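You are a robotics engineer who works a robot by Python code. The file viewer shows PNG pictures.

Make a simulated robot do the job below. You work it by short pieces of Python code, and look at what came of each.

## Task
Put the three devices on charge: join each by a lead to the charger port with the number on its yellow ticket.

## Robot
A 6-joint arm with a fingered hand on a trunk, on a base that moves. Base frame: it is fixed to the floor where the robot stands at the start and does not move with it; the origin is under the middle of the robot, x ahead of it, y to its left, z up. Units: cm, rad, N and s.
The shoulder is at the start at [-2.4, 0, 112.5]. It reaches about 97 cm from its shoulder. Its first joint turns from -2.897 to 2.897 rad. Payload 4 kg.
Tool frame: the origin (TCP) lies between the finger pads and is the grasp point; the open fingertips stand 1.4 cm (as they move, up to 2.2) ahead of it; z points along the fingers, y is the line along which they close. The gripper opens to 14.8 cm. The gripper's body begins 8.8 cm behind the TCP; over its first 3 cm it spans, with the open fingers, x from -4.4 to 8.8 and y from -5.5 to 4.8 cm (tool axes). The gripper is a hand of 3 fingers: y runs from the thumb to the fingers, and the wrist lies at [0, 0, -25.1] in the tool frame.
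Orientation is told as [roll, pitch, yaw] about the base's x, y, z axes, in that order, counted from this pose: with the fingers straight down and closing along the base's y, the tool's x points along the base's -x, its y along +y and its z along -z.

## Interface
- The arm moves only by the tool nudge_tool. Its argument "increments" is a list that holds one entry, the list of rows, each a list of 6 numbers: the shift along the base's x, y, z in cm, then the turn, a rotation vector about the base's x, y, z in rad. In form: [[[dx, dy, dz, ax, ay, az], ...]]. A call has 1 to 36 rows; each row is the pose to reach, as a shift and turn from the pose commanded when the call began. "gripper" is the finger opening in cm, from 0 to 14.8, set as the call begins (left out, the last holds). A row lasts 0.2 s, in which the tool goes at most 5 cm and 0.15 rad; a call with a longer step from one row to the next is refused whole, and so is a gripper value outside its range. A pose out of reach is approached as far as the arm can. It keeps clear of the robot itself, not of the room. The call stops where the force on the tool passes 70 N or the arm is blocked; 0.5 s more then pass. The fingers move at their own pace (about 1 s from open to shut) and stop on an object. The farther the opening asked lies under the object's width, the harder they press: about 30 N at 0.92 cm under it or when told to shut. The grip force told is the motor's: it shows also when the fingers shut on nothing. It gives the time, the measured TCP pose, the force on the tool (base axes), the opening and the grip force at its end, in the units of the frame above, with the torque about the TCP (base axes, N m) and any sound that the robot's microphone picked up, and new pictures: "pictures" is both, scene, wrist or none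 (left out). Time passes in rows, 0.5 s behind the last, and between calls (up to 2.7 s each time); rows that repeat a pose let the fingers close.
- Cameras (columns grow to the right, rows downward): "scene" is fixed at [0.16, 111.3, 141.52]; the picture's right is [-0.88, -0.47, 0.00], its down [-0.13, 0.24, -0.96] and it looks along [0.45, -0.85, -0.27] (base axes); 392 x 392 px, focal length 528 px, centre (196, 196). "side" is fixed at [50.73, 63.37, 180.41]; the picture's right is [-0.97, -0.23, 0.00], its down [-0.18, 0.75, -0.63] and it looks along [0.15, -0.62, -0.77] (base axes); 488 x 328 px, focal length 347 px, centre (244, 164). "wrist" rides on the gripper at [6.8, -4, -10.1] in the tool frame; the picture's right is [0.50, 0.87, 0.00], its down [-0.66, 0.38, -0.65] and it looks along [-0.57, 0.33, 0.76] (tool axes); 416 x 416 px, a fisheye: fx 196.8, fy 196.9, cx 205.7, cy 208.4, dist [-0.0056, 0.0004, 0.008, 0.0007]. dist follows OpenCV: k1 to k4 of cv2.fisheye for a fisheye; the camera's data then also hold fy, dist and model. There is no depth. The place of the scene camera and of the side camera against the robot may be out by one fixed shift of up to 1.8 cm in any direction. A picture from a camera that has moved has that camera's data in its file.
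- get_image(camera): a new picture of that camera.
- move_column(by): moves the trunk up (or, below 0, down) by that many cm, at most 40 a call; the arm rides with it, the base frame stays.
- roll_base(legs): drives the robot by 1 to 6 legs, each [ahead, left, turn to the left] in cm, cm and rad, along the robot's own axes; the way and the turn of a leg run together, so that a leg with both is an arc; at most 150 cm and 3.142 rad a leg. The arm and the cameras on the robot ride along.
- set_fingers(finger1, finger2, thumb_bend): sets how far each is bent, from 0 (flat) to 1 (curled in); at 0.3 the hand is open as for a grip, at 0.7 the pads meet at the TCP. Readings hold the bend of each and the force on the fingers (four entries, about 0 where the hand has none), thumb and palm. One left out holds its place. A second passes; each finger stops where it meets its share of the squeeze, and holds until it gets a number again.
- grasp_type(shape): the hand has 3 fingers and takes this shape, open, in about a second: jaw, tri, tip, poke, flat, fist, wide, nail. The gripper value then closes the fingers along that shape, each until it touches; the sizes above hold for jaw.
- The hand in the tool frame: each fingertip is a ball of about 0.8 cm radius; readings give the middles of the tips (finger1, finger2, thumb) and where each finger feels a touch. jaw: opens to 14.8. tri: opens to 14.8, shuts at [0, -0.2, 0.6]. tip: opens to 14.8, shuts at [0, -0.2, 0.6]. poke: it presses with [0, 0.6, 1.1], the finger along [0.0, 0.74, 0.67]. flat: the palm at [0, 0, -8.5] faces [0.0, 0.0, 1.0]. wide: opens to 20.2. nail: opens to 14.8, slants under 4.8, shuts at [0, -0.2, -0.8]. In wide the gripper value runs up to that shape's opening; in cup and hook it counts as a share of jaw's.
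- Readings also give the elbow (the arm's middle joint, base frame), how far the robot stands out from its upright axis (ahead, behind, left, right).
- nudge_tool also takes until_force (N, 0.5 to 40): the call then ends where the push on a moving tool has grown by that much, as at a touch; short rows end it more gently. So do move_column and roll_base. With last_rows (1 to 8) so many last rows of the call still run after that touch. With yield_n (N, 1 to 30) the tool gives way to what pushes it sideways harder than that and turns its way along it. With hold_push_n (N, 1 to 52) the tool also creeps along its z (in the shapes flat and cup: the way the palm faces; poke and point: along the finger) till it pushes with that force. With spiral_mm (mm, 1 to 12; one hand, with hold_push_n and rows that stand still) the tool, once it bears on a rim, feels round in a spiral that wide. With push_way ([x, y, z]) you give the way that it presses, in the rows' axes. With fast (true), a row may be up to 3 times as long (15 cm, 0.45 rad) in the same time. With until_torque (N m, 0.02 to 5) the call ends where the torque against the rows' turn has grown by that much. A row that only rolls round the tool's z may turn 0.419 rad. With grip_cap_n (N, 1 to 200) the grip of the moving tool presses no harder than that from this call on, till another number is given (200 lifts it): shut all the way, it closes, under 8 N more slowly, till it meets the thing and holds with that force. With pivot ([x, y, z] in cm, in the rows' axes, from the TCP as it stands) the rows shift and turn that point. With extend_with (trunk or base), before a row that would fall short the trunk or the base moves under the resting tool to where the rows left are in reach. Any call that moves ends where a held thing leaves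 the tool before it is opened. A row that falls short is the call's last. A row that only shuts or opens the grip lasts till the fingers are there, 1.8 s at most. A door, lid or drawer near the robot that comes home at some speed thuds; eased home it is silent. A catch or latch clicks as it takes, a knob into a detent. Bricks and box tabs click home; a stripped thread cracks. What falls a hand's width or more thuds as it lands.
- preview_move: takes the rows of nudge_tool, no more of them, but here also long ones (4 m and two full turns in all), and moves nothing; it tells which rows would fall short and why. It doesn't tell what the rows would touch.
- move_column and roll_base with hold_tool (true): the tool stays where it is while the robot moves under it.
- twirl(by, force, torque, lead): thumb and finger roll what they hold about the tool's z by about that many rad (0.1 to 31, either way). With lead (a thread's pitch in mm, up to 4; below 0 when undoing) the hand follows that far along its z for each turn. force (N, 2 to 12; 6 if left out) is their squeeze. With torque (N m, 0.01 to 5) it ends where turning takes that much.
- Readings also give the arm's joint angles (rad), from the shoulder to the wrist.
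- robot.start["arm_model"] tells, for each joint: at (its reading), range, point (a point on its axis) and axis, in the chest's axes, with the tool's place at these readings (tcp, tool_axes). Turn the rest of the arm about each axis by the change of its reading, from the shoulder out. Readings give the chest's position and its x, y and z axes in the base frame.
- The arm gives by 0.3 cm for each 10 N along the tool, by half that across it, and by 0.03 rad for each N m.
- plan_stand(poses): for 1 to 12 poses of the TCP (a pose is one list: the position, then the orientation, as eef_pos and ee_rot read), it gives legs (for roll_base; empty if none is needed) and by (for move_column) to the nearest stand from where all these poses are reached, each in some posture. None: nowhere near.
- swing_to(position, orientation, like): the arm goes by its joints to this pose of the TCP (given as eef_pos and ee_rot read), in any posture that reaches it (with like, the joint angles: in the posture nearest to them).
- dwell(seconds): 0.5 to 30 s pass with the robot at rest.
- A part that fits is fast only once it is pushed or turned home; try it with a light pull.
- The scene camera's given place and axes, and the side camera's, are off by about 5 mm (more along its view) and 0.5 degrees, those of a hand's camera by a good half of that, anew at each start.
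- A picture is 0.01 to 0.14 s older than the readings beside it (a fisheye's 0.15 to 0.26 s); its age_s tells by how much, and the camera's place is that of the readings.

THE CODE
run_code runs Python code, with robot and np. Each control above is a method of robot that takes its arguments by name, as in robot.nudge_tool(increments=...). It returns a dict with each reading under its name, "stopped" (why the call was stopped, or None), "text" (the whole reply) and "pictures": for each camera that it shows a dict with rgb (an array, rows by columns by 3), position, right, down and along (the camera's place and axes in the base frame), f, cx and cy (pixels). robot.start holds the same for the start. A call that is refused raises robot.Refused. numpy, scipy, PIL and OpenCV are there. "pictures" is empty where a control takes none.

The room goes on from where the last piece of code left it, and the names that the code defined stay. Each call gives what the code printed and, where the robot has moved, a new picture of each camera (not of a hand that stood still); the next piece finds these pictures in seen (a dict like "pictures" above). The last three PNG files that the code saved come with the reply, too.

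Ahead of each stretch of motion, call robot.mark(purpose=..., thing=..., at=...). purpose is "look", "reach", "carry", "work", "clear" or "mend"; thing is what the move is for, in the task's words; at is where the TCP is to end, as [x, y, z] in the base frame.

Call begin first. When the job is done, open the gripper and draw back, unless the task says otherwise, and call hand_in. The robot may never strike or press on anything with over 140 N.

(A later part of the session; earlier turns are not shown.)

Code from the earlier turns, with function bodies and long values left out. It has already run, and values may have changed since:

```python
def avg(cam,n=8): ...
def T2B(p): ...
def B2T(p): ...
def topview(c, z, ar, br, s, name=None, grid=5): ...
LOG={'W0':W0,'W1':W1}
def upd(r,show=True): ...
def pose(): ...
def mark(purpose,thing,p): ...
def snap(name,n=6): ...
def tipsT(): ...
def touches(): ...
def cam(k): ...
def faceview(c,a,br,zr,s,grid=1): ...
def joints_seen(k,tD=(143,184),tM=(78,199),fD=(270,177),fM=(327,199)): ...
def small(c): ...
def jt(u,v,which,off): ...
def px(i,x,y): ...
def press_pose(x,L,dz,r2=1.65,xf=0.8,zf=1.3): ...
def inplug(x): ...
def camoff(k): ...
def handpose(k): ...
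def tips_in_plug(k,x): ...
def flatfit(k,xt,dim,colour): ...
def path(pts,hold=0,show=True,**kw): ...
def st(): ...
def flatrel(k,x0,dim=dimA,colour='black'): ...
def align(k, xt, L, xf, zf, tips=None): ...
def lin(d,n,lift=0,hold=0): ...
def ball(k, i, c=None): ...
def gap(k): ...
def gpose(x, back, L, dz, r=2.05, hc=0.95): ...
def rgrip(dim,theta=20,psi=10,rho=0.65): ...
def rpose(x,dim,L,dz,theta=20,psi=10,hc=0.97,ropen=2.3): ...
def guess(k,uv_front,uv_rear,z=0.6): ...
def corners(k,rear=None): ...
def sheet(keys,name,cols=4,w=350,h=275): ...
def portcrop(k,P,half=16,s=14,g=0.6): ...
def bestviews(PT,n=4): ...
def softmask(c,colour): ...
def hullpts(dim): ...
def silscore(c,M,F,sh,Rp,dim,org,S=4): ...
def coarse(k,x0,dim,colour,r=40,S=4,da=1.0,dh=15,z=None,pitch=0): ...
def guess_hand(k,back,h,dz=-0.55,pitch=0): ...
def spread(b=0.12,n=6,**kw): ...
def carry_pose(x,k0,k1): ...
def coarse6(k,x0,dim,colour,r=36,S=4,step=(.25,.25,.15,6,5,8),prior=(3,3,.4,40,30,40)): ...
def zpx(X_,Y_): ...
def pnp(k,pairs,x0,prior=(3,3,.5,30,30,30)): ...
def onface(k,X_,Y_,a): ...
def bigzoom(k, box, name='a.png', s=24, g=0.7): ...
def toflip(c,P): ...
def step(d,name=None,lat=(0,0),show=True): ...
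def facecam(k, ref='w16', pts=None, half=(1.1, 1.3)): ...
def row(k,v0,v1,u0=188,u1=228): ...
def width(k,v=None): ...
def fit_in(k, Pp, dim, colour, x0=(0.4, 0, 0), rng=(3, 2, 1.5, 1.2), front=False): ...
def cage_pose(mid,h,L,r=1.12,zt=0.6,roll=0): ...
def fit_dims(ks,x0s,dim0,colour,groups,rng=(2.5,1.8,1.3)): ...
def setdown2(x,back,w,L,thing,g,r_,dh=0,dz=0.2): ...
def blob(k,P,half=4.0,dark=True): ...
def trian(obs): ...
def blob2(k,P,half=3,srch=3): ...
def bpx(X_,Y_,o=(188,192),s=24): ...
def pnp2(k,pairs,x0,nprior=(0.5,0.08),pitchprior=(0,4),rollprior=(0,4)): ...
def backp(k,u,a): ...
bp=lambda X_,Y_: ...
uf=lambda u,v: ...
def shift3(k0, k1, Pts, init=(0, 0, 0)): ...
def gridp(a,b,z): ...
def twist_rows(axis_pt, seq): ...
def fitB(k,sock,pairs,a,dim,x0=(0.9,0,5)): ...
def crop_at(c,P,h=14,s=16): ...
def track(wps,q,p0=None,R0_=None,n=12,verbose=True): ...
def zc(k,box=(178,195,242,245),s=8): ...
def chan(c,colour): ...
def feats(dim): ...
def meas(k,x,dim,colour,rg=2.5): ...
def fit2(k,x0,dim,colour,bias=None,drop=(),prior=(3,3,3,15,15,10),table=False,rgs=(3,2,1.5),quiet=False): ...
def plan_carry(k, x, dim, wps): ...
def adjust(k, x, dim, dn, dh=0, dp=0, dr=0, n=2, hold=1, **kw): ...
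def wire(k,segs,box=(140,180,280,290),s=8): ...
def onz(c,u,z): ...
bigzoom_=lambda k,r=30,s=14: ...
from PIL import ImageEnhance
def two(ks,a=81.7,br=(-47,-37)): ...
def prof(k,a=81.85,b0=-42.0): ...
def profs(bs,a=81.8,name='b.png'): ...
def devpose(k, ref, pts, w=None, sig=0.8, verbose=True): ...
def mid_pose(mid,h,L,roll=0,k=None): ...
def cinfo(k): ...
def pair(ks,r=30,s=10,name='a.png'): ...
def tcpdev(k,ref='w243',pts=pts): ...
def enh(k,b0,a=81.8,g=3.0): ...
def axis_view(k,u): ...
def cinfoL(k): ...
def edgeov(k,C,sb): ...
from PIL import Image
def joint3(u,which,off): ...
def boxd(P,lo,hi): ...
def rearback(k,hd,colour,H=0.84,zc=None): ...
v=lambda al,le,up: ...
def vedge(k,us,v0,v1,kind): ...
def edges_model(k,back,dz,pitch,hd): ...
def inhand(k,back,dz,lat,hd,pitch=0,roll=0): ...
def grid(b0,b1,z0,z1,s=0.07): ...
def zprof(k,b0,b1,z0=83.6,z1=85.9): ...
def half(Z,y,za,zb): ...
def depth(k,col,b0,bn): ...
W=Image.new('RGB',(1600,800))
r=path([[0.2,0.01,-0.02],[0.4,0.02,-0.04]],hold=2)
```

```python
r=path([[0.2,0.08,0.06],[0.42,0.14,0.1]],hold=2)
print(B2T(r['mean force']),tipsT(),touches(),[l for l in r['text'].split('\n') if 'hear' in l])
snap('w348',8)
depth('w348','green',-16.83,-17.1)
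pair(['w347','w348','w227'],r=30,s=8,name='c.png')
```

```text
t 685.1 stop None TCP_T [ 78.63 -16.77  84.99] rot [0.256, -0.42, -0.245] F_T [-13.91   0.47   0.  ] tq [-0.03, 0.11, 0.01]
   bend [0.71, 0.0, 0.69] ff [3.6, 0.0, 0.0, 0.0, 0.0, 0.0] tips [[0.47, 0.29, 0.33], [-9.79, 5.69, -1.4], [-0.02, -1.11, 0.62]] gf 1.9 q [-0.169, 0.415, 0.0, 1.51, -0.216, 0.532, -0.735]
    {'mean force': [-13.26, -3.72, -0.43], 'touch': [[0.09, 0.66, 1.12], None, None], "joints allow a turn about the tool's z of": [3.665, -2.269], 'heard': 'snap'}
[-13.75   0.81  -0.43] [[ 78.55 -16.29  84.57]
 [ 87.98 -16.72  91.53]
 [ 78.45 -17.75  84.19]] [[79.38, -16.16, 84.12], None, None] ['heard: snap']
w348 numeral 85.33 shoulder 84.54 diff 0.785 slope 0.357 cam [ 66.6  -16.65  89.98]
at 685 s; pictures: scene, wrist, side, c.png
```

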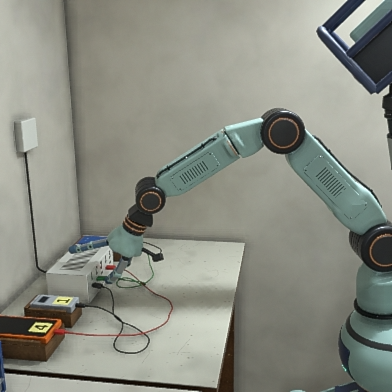

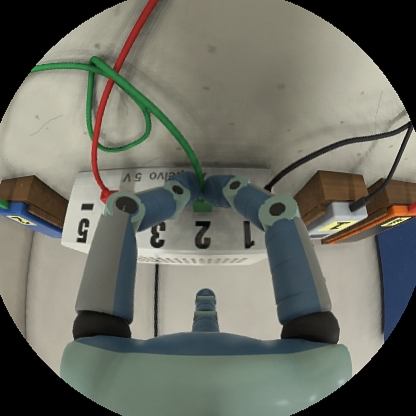

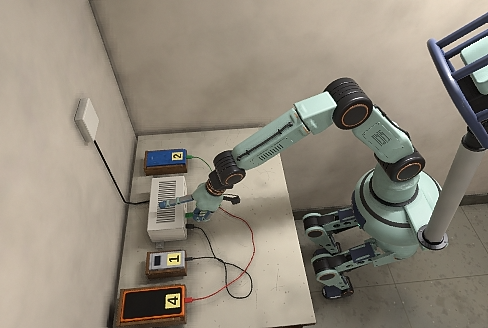

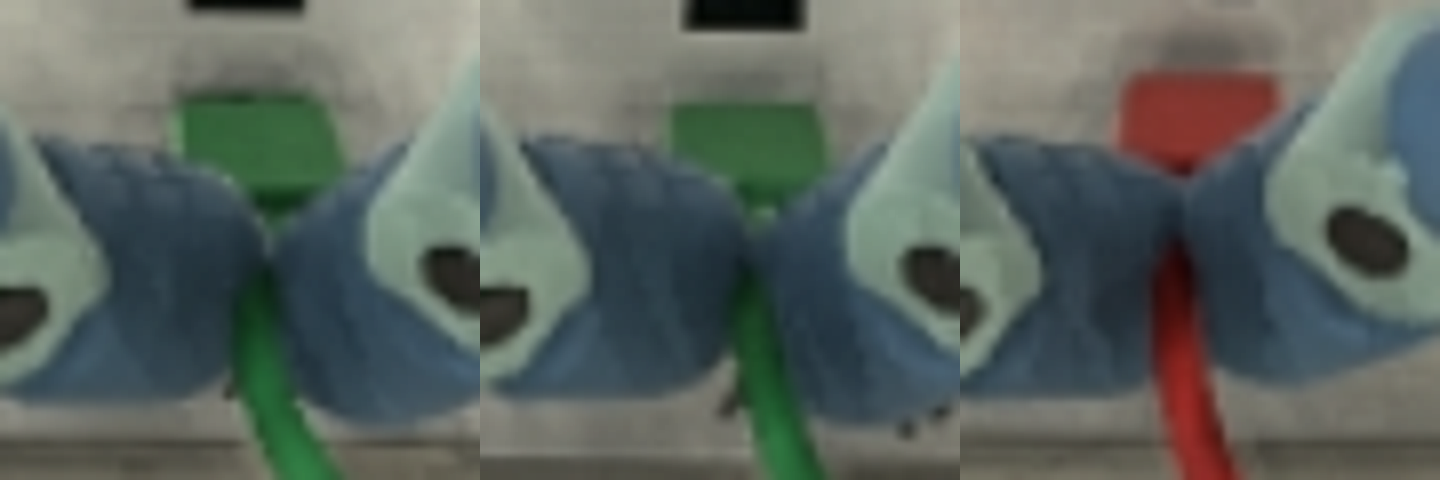

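```python
r=path([[-0.4,-0.05,0],[-0.75,-0.1,0],[-0.9,-0.12,0]],hold=2)
print(B2T(r['mean force']),tipsT(),touches(),[l for l in r['text'].split('\n') if 'hear' in l])
snap('w349',8)
depth('w349','green',-16.83,-17.1)
pair(['w348','w349','w227'],r=30,s=8,name='c.png')
```

```text
t 686.6 stop None TCP_T [ 78.22 -16.96  84.97] rot [0.259, -0.423, -0.246] F_T [ 0.  0. -1.] tq [0.02, 0.0, 0.02]
   bend [0.73, 0.0, 0.69] ff [0.0, 0.0, 0.1, 0.0, 0.0, 0.0] tips [[0.12, 0.25, 0.28], [-9.79, 5.69, -1.4], [0.0, -0.93, 0.59]] gf 0.0 q [-0.168, 0.398, 0.0, 1.541, -0.223, 0.51, -0.73]
    {'mean force': [-0.73, 0.6, -0.67], "joints allow a turn about the tool's z of": [3.665, -2.269]}
[-0.49  0.81 -0.67] [[ 78.37 -16.68  84.73]
 [ 87.54 -16.9   91.55]
 [ 78.09 -17.77  84.23]] [] []
w349 numeral 85.29 shoulder 84.59 diff 0.702 slope 0.342 cam [ 66.19 -16.97  89.89]
at 687 s; pictures: scene, wrist, side, c.png
```

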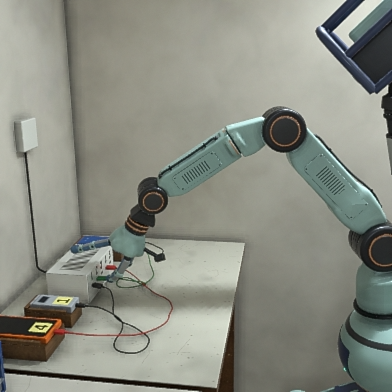

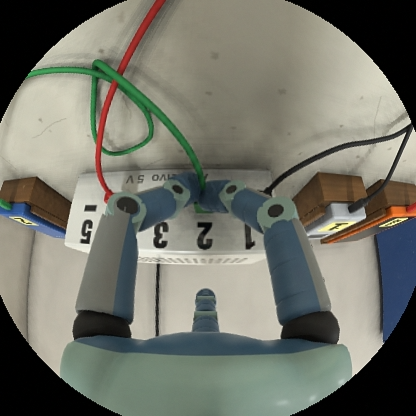

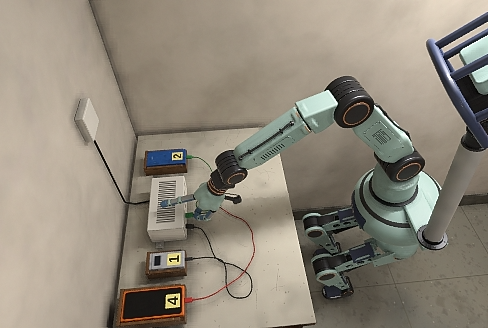

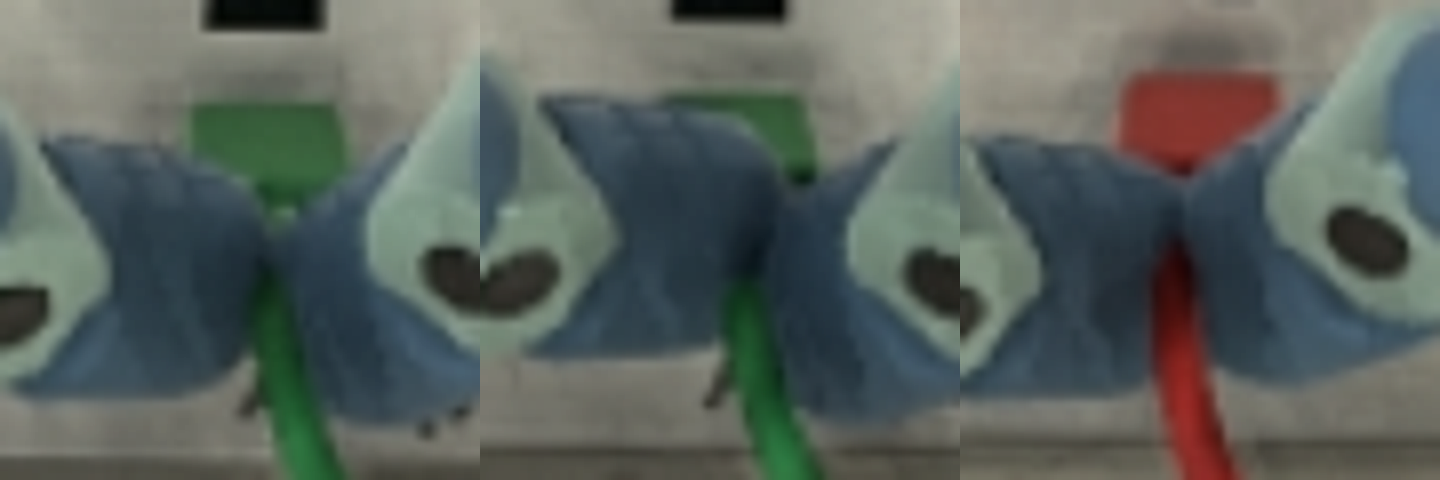

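```python
r=path([[-0.13,-0.02,-0.06],[-0.27,-0.04,-0.12]],hold=2)
print(B2T(r['mean force']),tipsT(),touches(),[l for l in r['text'].split('\n') if 'hear' in l])
snap('w350',8)
depth('w350','green',-17.1,-17.1)
pair(['w348','w349','w350'],r=30,s=8,name='c.png')
```

```text
t 687.5 stop None TCP_T [ 77.94 -17.    84.96] rot [0.26, -0.424, -0.247] F_T [ 3.56  1.42 -1.5 ] tq [0.01, -0.02, -0.03]
   bend [0.73, 0.0, 0.7] ff [0.0, 0.0, 0.0, 0.0, 0.1, 0.0] tips [[0.12, 0.25, 0.28], [-9.79, 5.69, -1.4], [-0.03, -0.93, 0.53]] gf 0.1 q [-0.168, 0.394, 0.0, 1.552, -0.227, 0.501, -0.724]
    {'mean force': [2.92, 1.16, -0.33], "joints allow a turn about the tool's z of": [3.665, -2.269]}
[ 3.14  0.14 -0.33] [[ 78.09 -16.72  84.72]
 [ 87.25 -16.95  91.55]
 [ 77.8  -17.82  84.29]] [] []
w350 numeral 85.30 shoulder 84.55 diff 0.747 slope 0.331 cam [ 66.11 -16.9   89.75]
at 688 s; pictures: scene, wrist, side, c.png
```

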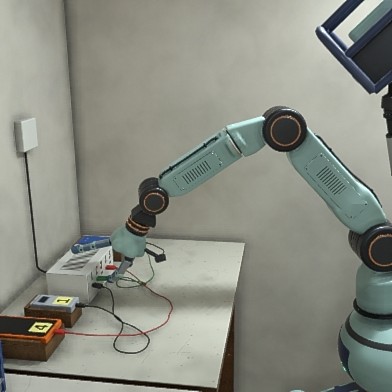

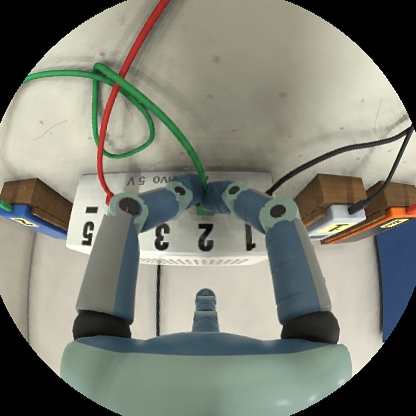

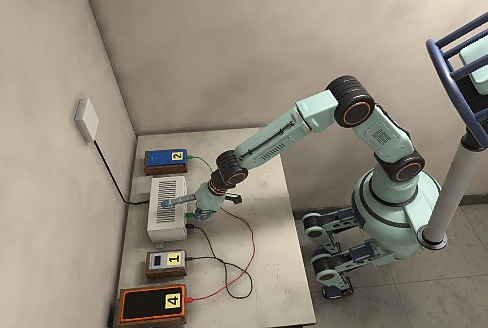

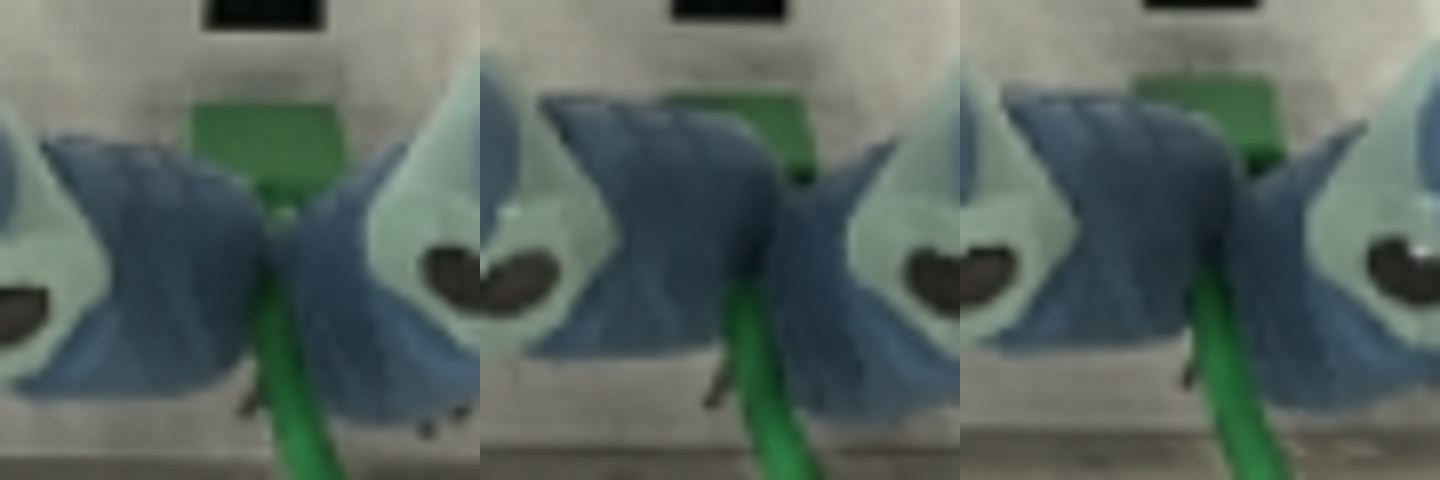

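```python
mark('clear','green lead, big plug in charger port 2',T2B([77.4,-16.2,87.0]))
r=upd(robot.set_fingers(finger1=0.645,thumb_bend=0.635));print(tipsT(),touches())
snap('w351',6);depth('w351','green',-16.85,-17.1)
pair(['w350','w351'],r=30,s=8,name='c.png')
```

```text
t 688.4 stop None TCP_T [ 77.77 -16.92  84.92] rot [0.26, -0.422, -0.247] F_T [ 0.69 -0.13  0.2 ] tq [-0.02, 0.01, 0.0]
   bend [0.64, 0.0, 0.63] ff [0.0, 0.0, 0.0, 0.1, 0.1, 0.0] tips [[1.66, 1.06, 0.67], [-9.79, 5.69, -1.4], [-0.01, -2.08, 0.58]] gf 0.1 q [-0.168, 0.393, 0.0, 1.553, -0.227, 0.503, -0.724]
    {'mean force': [0.72, 0.65, 0.09]}
[[ 77.28 -15.17  83.9 ]
 [ 87.09 -16.88  91.5 ]
 [ 77.13 -18.73  83.92]] []
w351 numeral 85.37 shoulder 84.55 diff 0.818 slope 0.332 cam [ 65.98 -16.96  89.8 ]
at 688 s; pictures: scene, wrist, side, c.png
```

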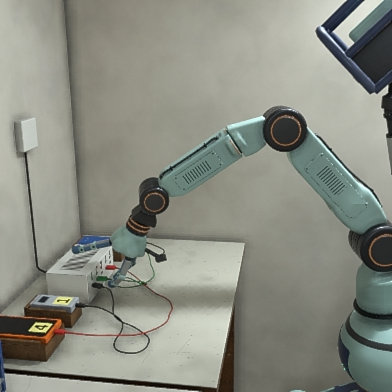

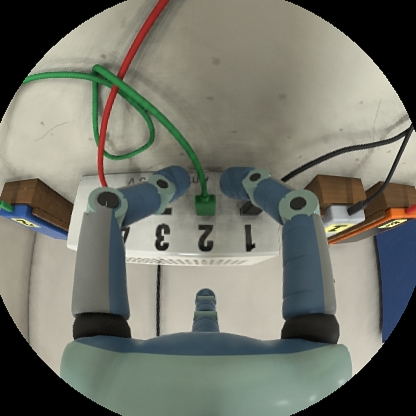

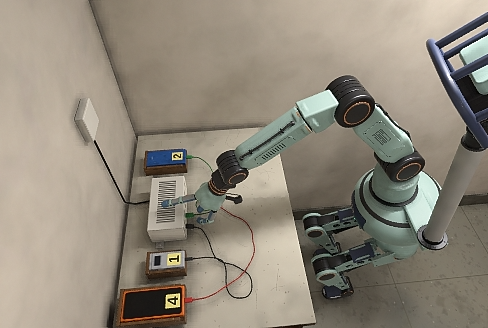

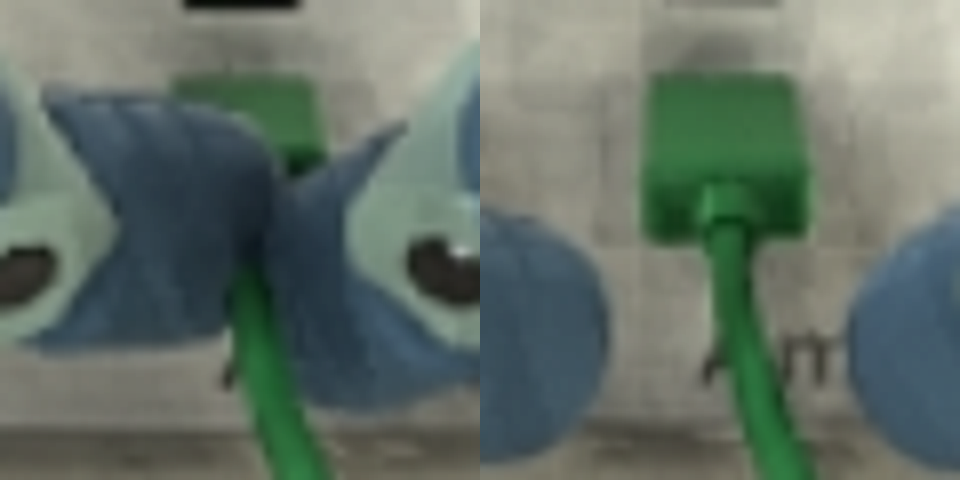

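```python
mark('mend','black lead, big plug: press it home again',T2B([77.3,-13.1,86.6]))
r=path([[-0.1,0,0.7],[-0.2,0.3,1.7],[-0.4,1.7,2.1],[-0.5,3.2,2.0],[-0.5,3.8,1.7]],hold=1)
print(tipsT(),touches())
snap('w352',10)
Image.fromarray(LOG['w352']['rgb'][130:230,130:280]).resize((1350,900),Image.BICUBIC).rotate(180).point(lambda v:min(255,int(v*1.6))).save('a.png')
ImageEnhance.Brightness(topview(cam('w352'),84.6,(75,84),(-20,-9),110,grid=1)).enhance(1.7).save('b.png')
```

```text
t 690.0 stop None TCP_T [ 77.34 -13.28  86.53] rot [0.26, -0.422, -0.247] F_T [ 0.15 -1.11 -0.5 ] tq [-0.03, -0.01, -0.01]
   bend [0.64, 0.0, 0.63] ff [0.0, 0.0, 0.0, 0.1, 0.0, 0.0] tips [[1.66, 1.06, 0.67], [-9.79, 5.69, -1.4], [-0.01, -2.08, 0.58]] gf 0.1 q [-0.241, 0.379, 0.0, 1.529, -0.298, 0.557, -0.613]
    {"joints allow a turn about the tool's z of": [3.491, -2.269]}
[[ 76.86 -11.53  85.51]
 [ 86.66 -13.24  93.11]
 [ 76.7  -15.09  85.53]] []
at 690 s; pictures: scene, wrist, side, a.png, b.png
```

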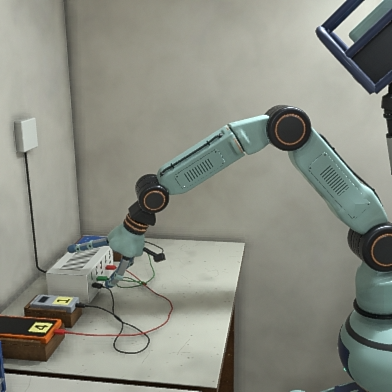

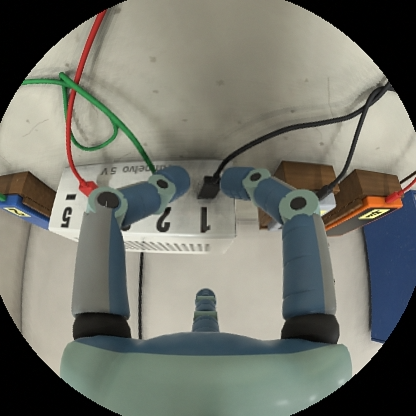

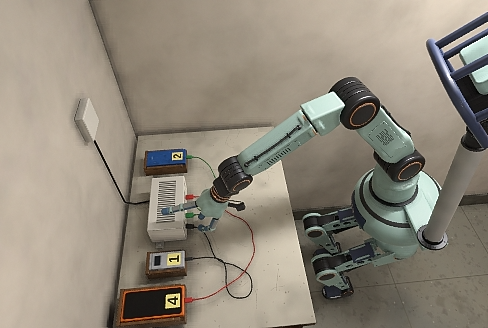

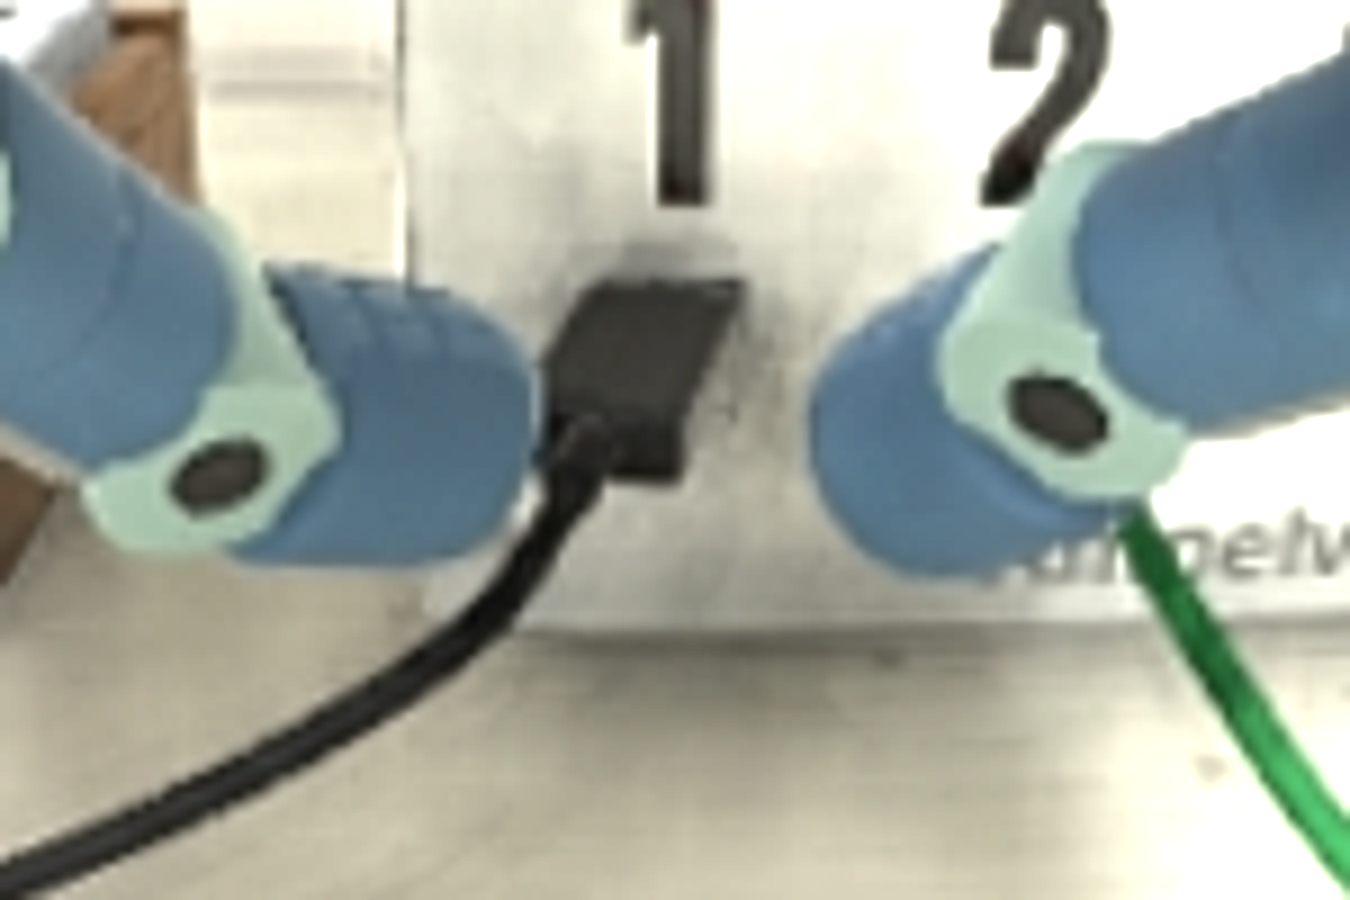

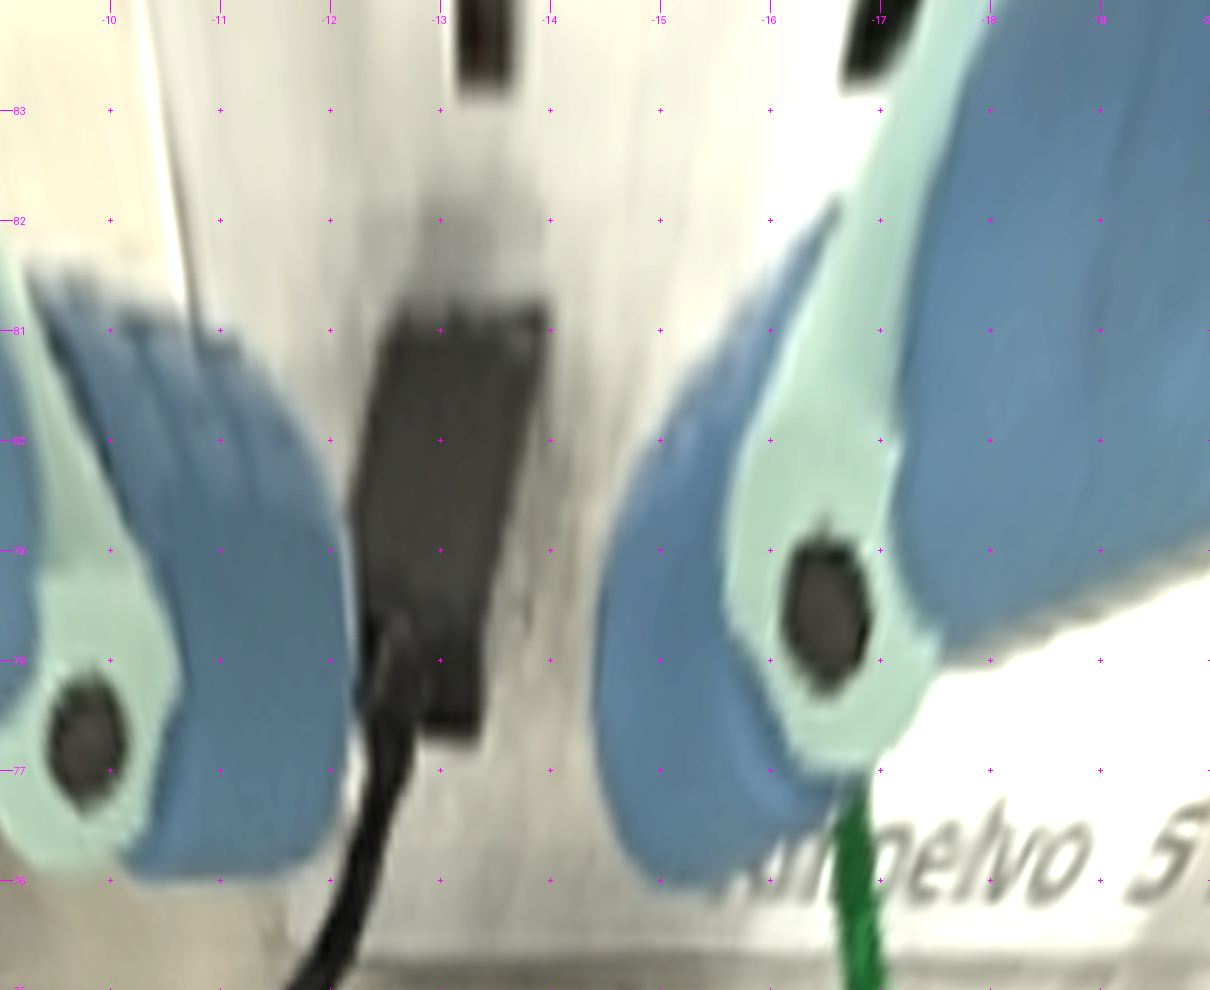

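```python
print(B2T(handpose('w352')[0]),B2T(cam('w352')['position']))
pc,Rc=cage_pose([77.5,-12.38,84.3],0,28,r=0.85,zt=0.55)
print(B2T(pc))
mark('mend','black lead, big plug: press it home again',pc)
d=B2T(pc-pose()[0]);print(d)
r=path([d*[0.2,0.5,0.15],d*[0.6,0.95,0.55],d],hold=0)
r=upd(robot.set_fingers(finger1=0.712,thumb_bend=0.715));print(tipsT(),touches())
snap('w353',10)
Image.fromarray(LOG['w353']['rgb'][150:230,146:266]).resize((1200,800),Image.BICUBIC).rotate(180).point(lambda v:min(255,int(v*1.8))).save('a.png')
W=Image.new('RGB',(1600,800))
W.paste(faceview(cam('w353'),78.6,(-15.0,-11.0),(82.3,86.3),200,grid=0.5),(0,0))
W.paste(faceview(cam('w345'),78.6,(-19.1,-15.1),(82.3,86.3),200,grid=0.5),(800,0))
ImageEnhance.Brightness(W).enhance(1.8).save('b.png')
```

```text
[ 77.27 -13.24  86.51] [ 65.52 -13.27  91.34]
[ 77.62 -12.38  84.99]
[ 0.28  0.9  -1.54]
t 691.1 stop None TCP_T [ 77.5  -12.45  85.18] rot [0.26, -0.422, -0.247] F_T [0.29 0.53 0.1 ] tq [0.0, 0.0, 0.0]
   bend [0.64, 0.0, 0.63] ff [0.0, 0.1, 0.1, 0.0, 0.0, 0.0] tips [[1.66, 1.06, 0.67], [-9.79, 5.69, -1.4], [-0.01, -2.08, 0.58]] gf 0.1 q [-0.257, 0.41, 0.0, 1.525, -0.328, 0.538, -0.572]
    {"joints allow a turn about the tool's z of": [3.491, -2.443]}
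t 691.9 stop None TCP_T [ 77.47 -12.44  85.2 ] rot [0.26, -0.422, -0.247] F_T [-1.07  0.9   0.4 ] tq [-0.01, -0.03, 0.01]
   bend [0.69, 0.0, 0.7] ff [0.0, 0.0, 0.0, 0.0, 0.0, 0.0] tips [[0.79, 0.47, 0.67], [-9.79, 5.69, -1.4], [0.02, -0.74, 0.55]] gf 0.1 q [-0.257, 0.408, 0.0, 1.525, -0.328, 0.538, -0.572]
    {'mean force': [-0.24, 0.13, 0.04]}
[[ 77.39 -11.64  84.4 ]
 [ 86.8  -12.4   91.78]
 [ 77.39 -13.07  84.53]] []
at 692 s; pictures: scene, wrist, side, a.png, b.png
```

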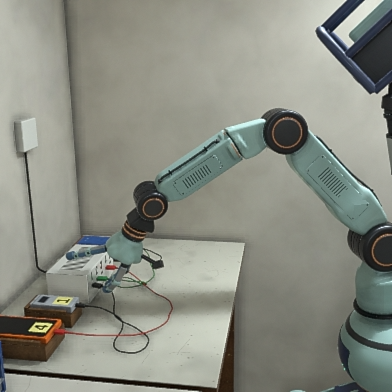

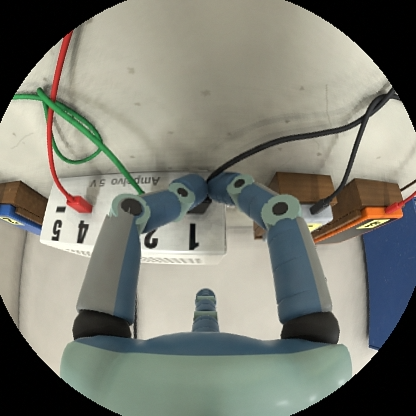

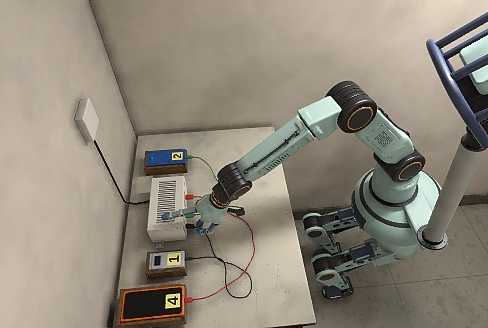

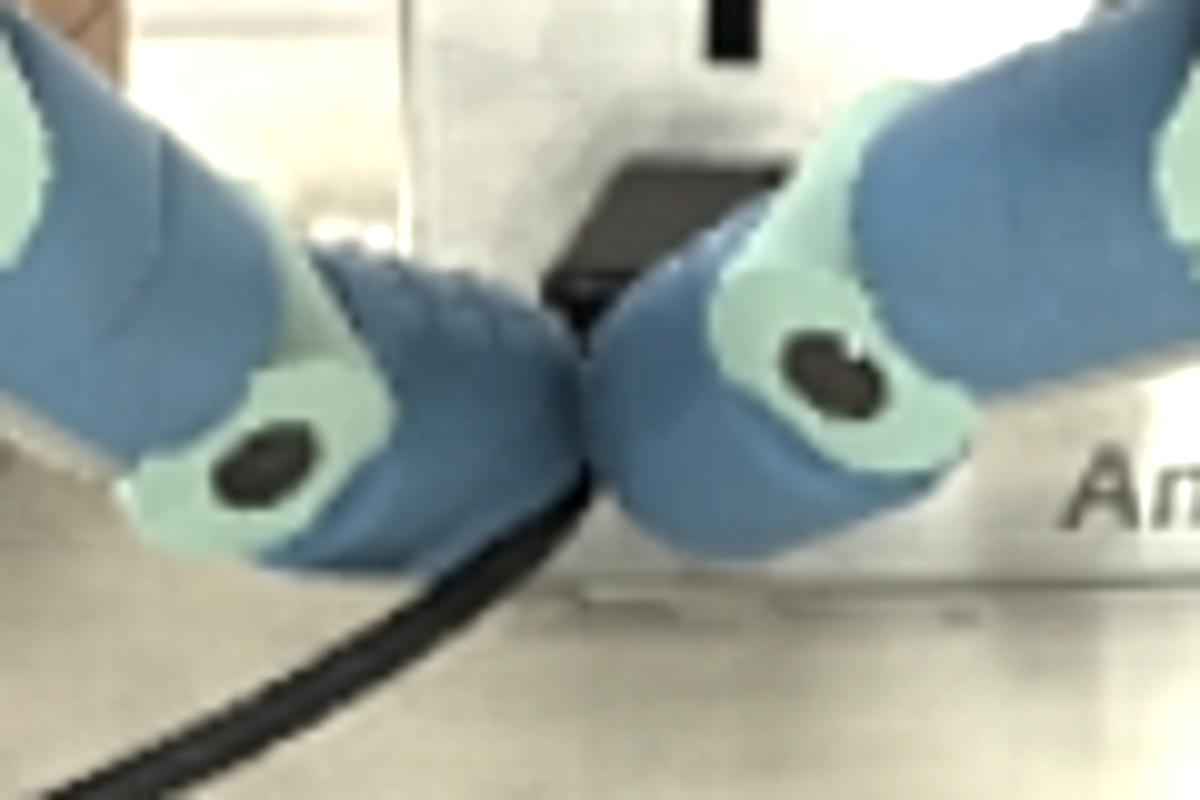

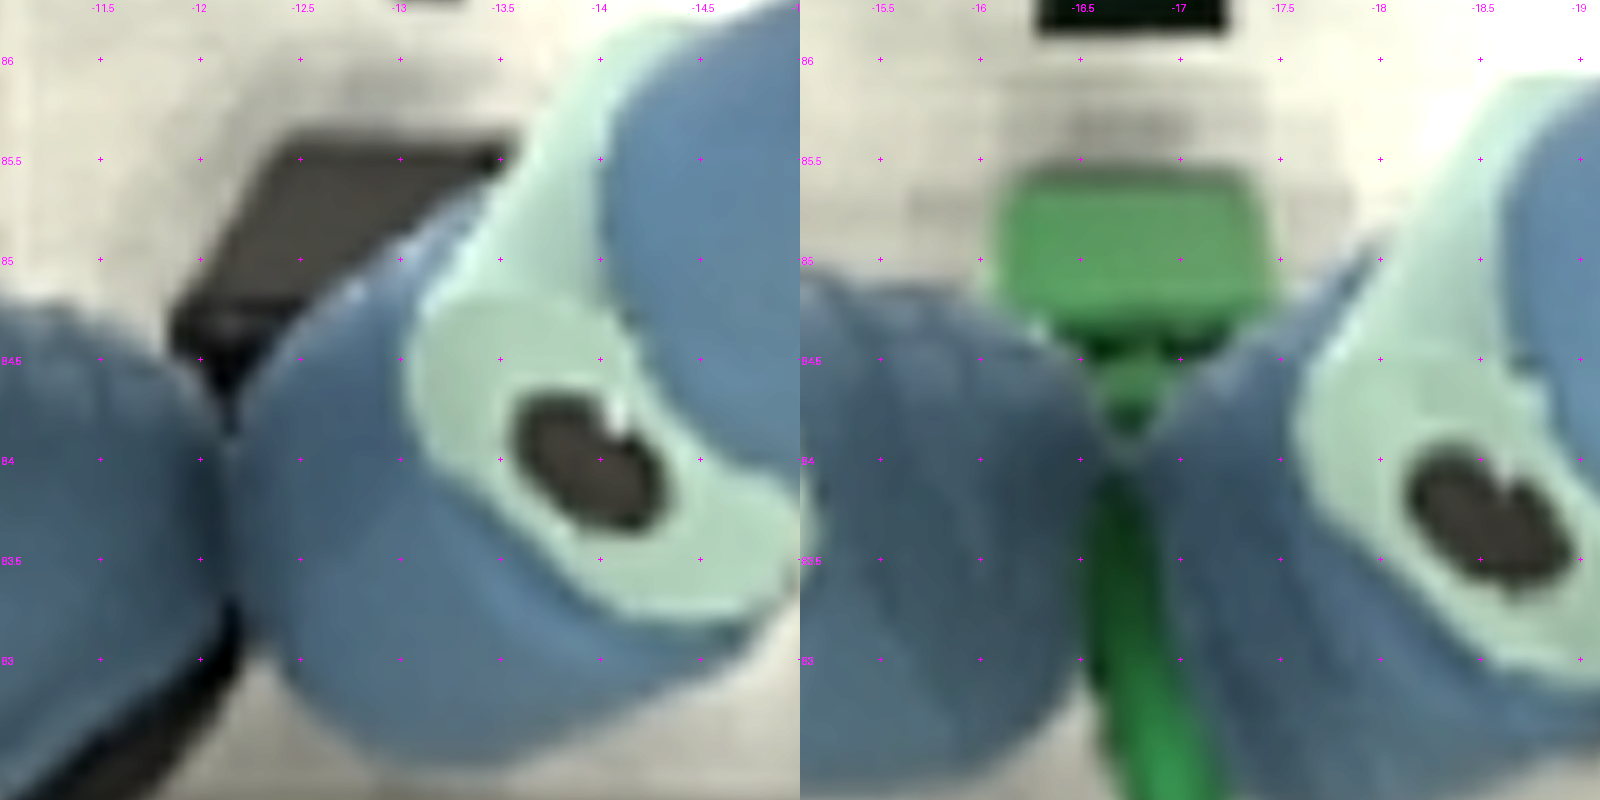

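```python
r=path([[0.02,-0.35,-0.04],[0.06,-0.7,-0.08],[0.1,-0.92,-0.1]],hold=2)
print(B2T(r['mean force']),tipsT(),touches(),[l for l in r['text'].split('\n') if 'hear' in l])
snap('w354',10)
W=Image.new('RGB',(1600,800))
W.paste(faceview(cam('w354'),78.6,(-15.2,-11.2),(82.3,86.3),200,grid=0.5),(0,0))
W.paste(faceview(cam('w345'),78.6,(-19.1,-15.1),(82.3,86.3),200,grid=0.5),(800,0))
ImageEnhance.Brightness(W).enhance(1.8).save('b.png')
print(B2T(cam('w354')['position']))
```

```text
t 693.0 stop None TCP_T [ 77.61 -13.15  85.11] rot [0.26, -0.422, -0.247] F_T [-2.75 -0.   -0.7 ] tq [0.0, 0.05, -0.02]
   bend [0.69, 0.0, 0.69] ff [0.0, 0.0, 0.0, 0.0, 0.0, 0.0] tips [[0.74, 0.41, 0.65], [-9.79, 5.69, -1.4], [-0.06, -0.78, 0.53]] gf 0.1 q [-0.241, 0.408, 0.0, 1.527, -0.309, 0.532, -0.599]
    {'mean force': [-2.54, -0.38, 0.0], "joints allow a turn about the tool's z of": [3.491, -2.443]}
[-2.52  0.47  0.  ] [[ 77.53 -12.43  84.33]
 [ 86.93 -13.11  91.69]
 [ 77.56 -13.86  84.48]] [] []
[ 65.74 -13.05  89.86]
at 693 s; pictures: scene, wrist, side, b.png
```

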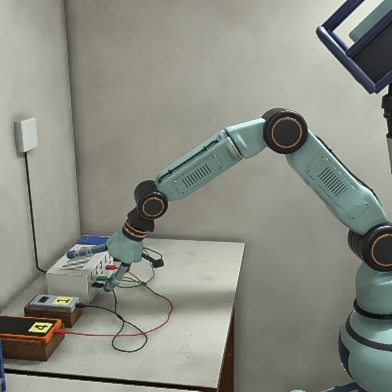

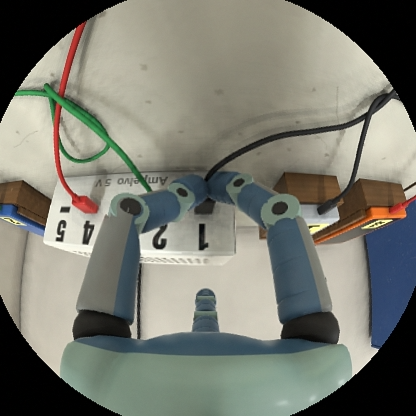

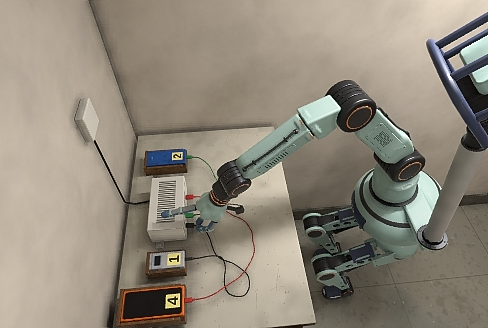

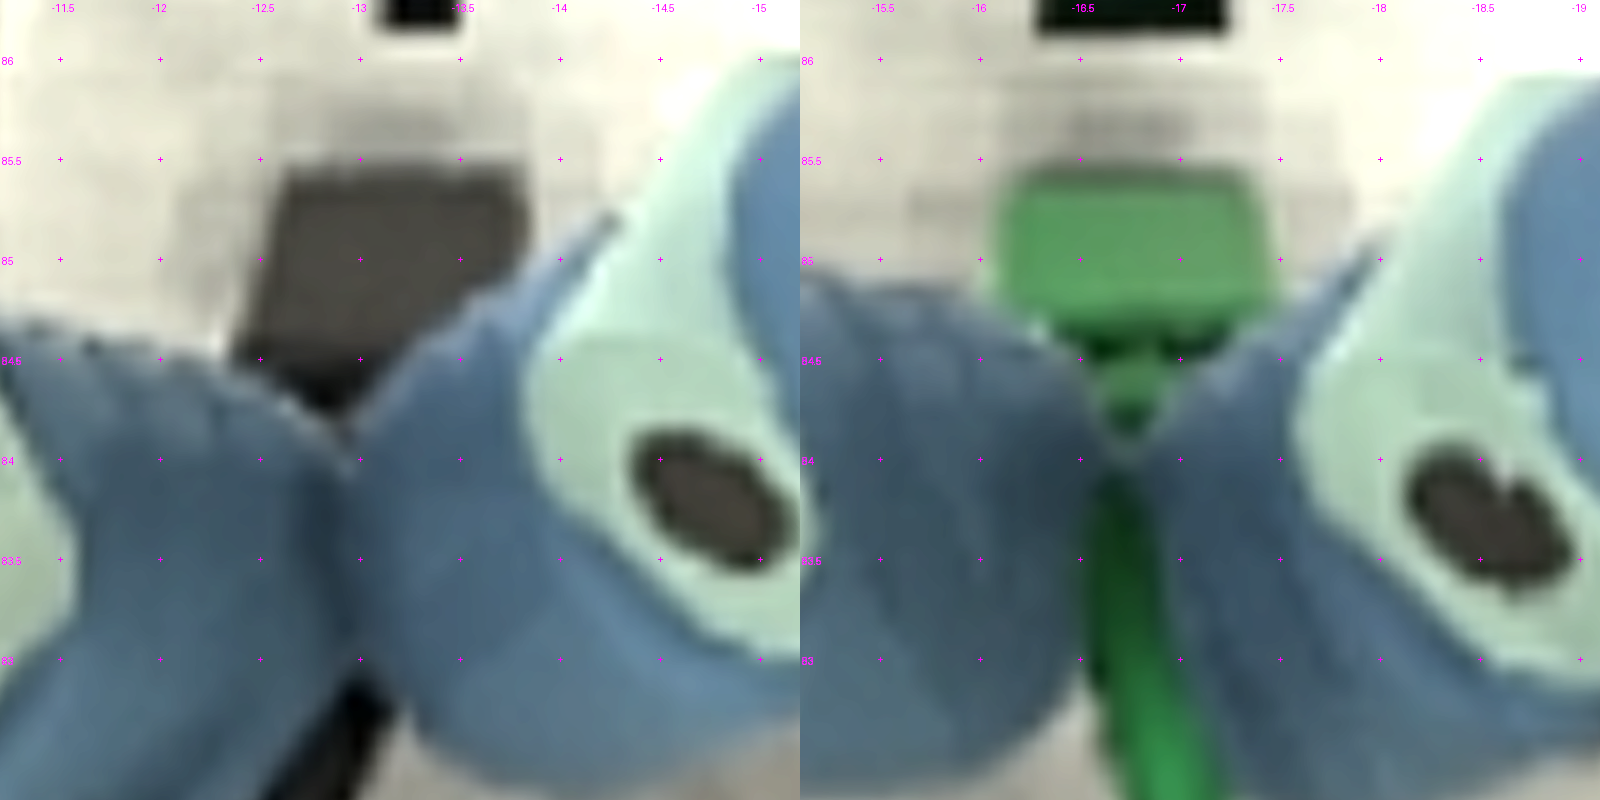

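```python
mark('work','black lead, big plug pressed home in charger port 1',T2B([78.6,-13.3,85.2]))
r=path([[0.15,-0.1,0.08],[0.35,-0.16,0.12],[0.55,-0.18,0.12]],hold=2)
print(B2T(r['mean force']),tipsT(),touches(),[l for l in r['text'].split('\n') if 'hear' in l])
snap('w355',10)
W=Image.new('RGB',(1600,800))
W.paste(faceview(cam('w355'),78.8,(-15.2,-11.2),(82.3,86.3),200,grid=0.5),(0,0))
W.paste(faceview(cam('w346'),78.8,(-19.1,-15.1),(82.3,86.3),200,grid=0.5),(800,0))
ImageEnhance.Brightness(W).enhance(1.8).save('b.png')
print(B2T(cam('w355')['position']))
```

```text
t 694.1 stop None TCP_T [ 78.23 -13.28  85.15] rot [0.26, -0.42, -0.247] F_T [-1.57  0.97 -0.2 ] tq [0.02, 0.07, -0.02]
   bend [0.7, 0.0, 0.69] ff [0.0, 0.0, 0.1, 0.1, 0.0, 0.0] tips [[0.73, 0.44, 0.53], [-9.79, 5.69, -1.4], [-0.01, -0.63, 0.48]] gf 0.1 q [-0.234, 0.419, 0.0, 1.506, -0.297, 0.541, -0.616]
    {'mean force': [-2.37, -0.25, 0.36], "joints allow a turn about the tool's z of": [3.491, -2.269]}
[-2.32  0.54  0.36] [[ 78.12 -12.54  84.49]
 [ 87.56 -13.25  91.71]
 [ 78.18 -13.83  84.58]] [] []
[ 66.24 -13.25  90.  ]
at 694 s; pictures: scene, wrist, side, b.png
```

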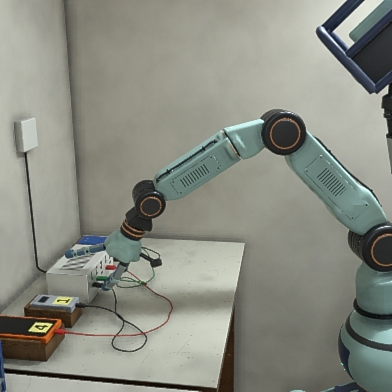

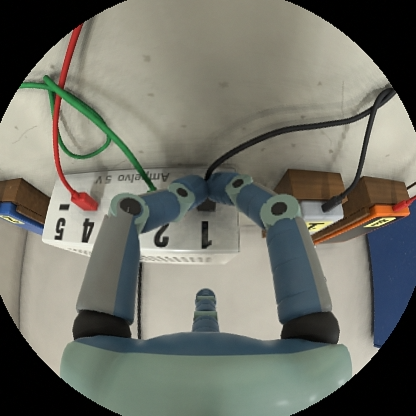

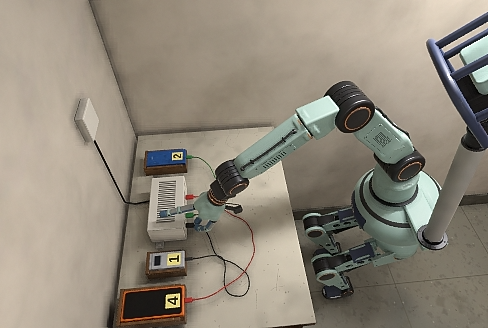

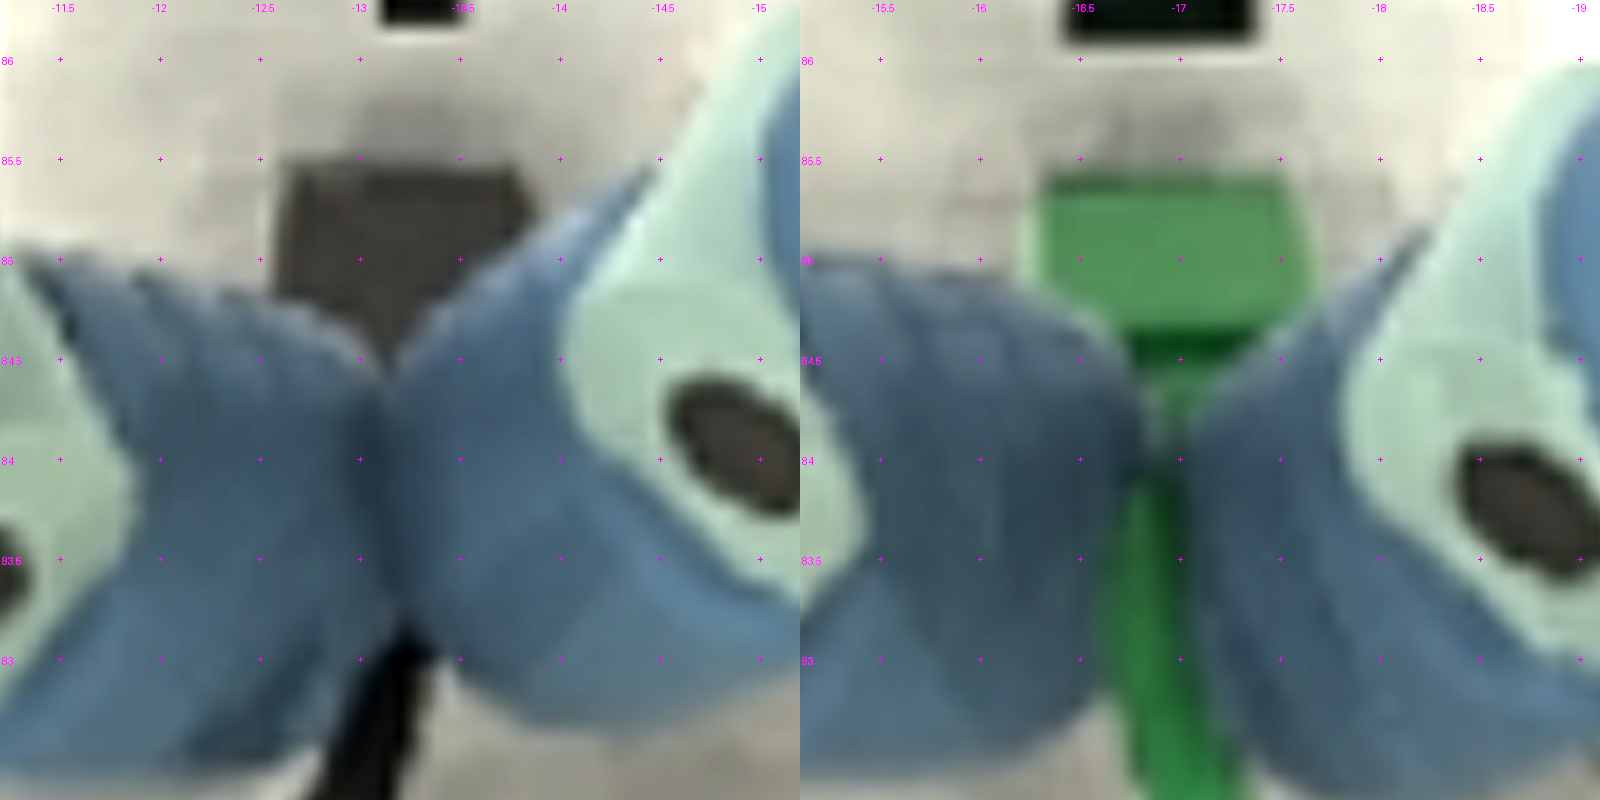

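```python
W=Image.new('RGB',(1500,1000))
for i,k in enumerate(['w353','w354','w355']):
    im=np.array(bigzoom_(k,25,10)).astype(float);W.paste(Image.fromarray(np.clip(im*3.2,0,255).astype(np.uint8)),(500*i,0))
cs=avg('side',10);cc=avg('scene',10)
W.paste(Image.fromarray(cs['rgb'][195:245,170:220]).resize((500,500),Image.BICUBIC),(0,500))
W.paste(Image.fromarray(cc['rgb'][260:310,80:130]).resize((500,500),Image.BICUBIC),(500,500))
W.paste(Image.fromarray(seen['wrist']['rgb'][150:250,100:200]).resize((500,500),Image.BICUBIC).rotate(180),(1000,500))
W.save('a.png')
```

```text
at 694 s; pictures: a.png
```

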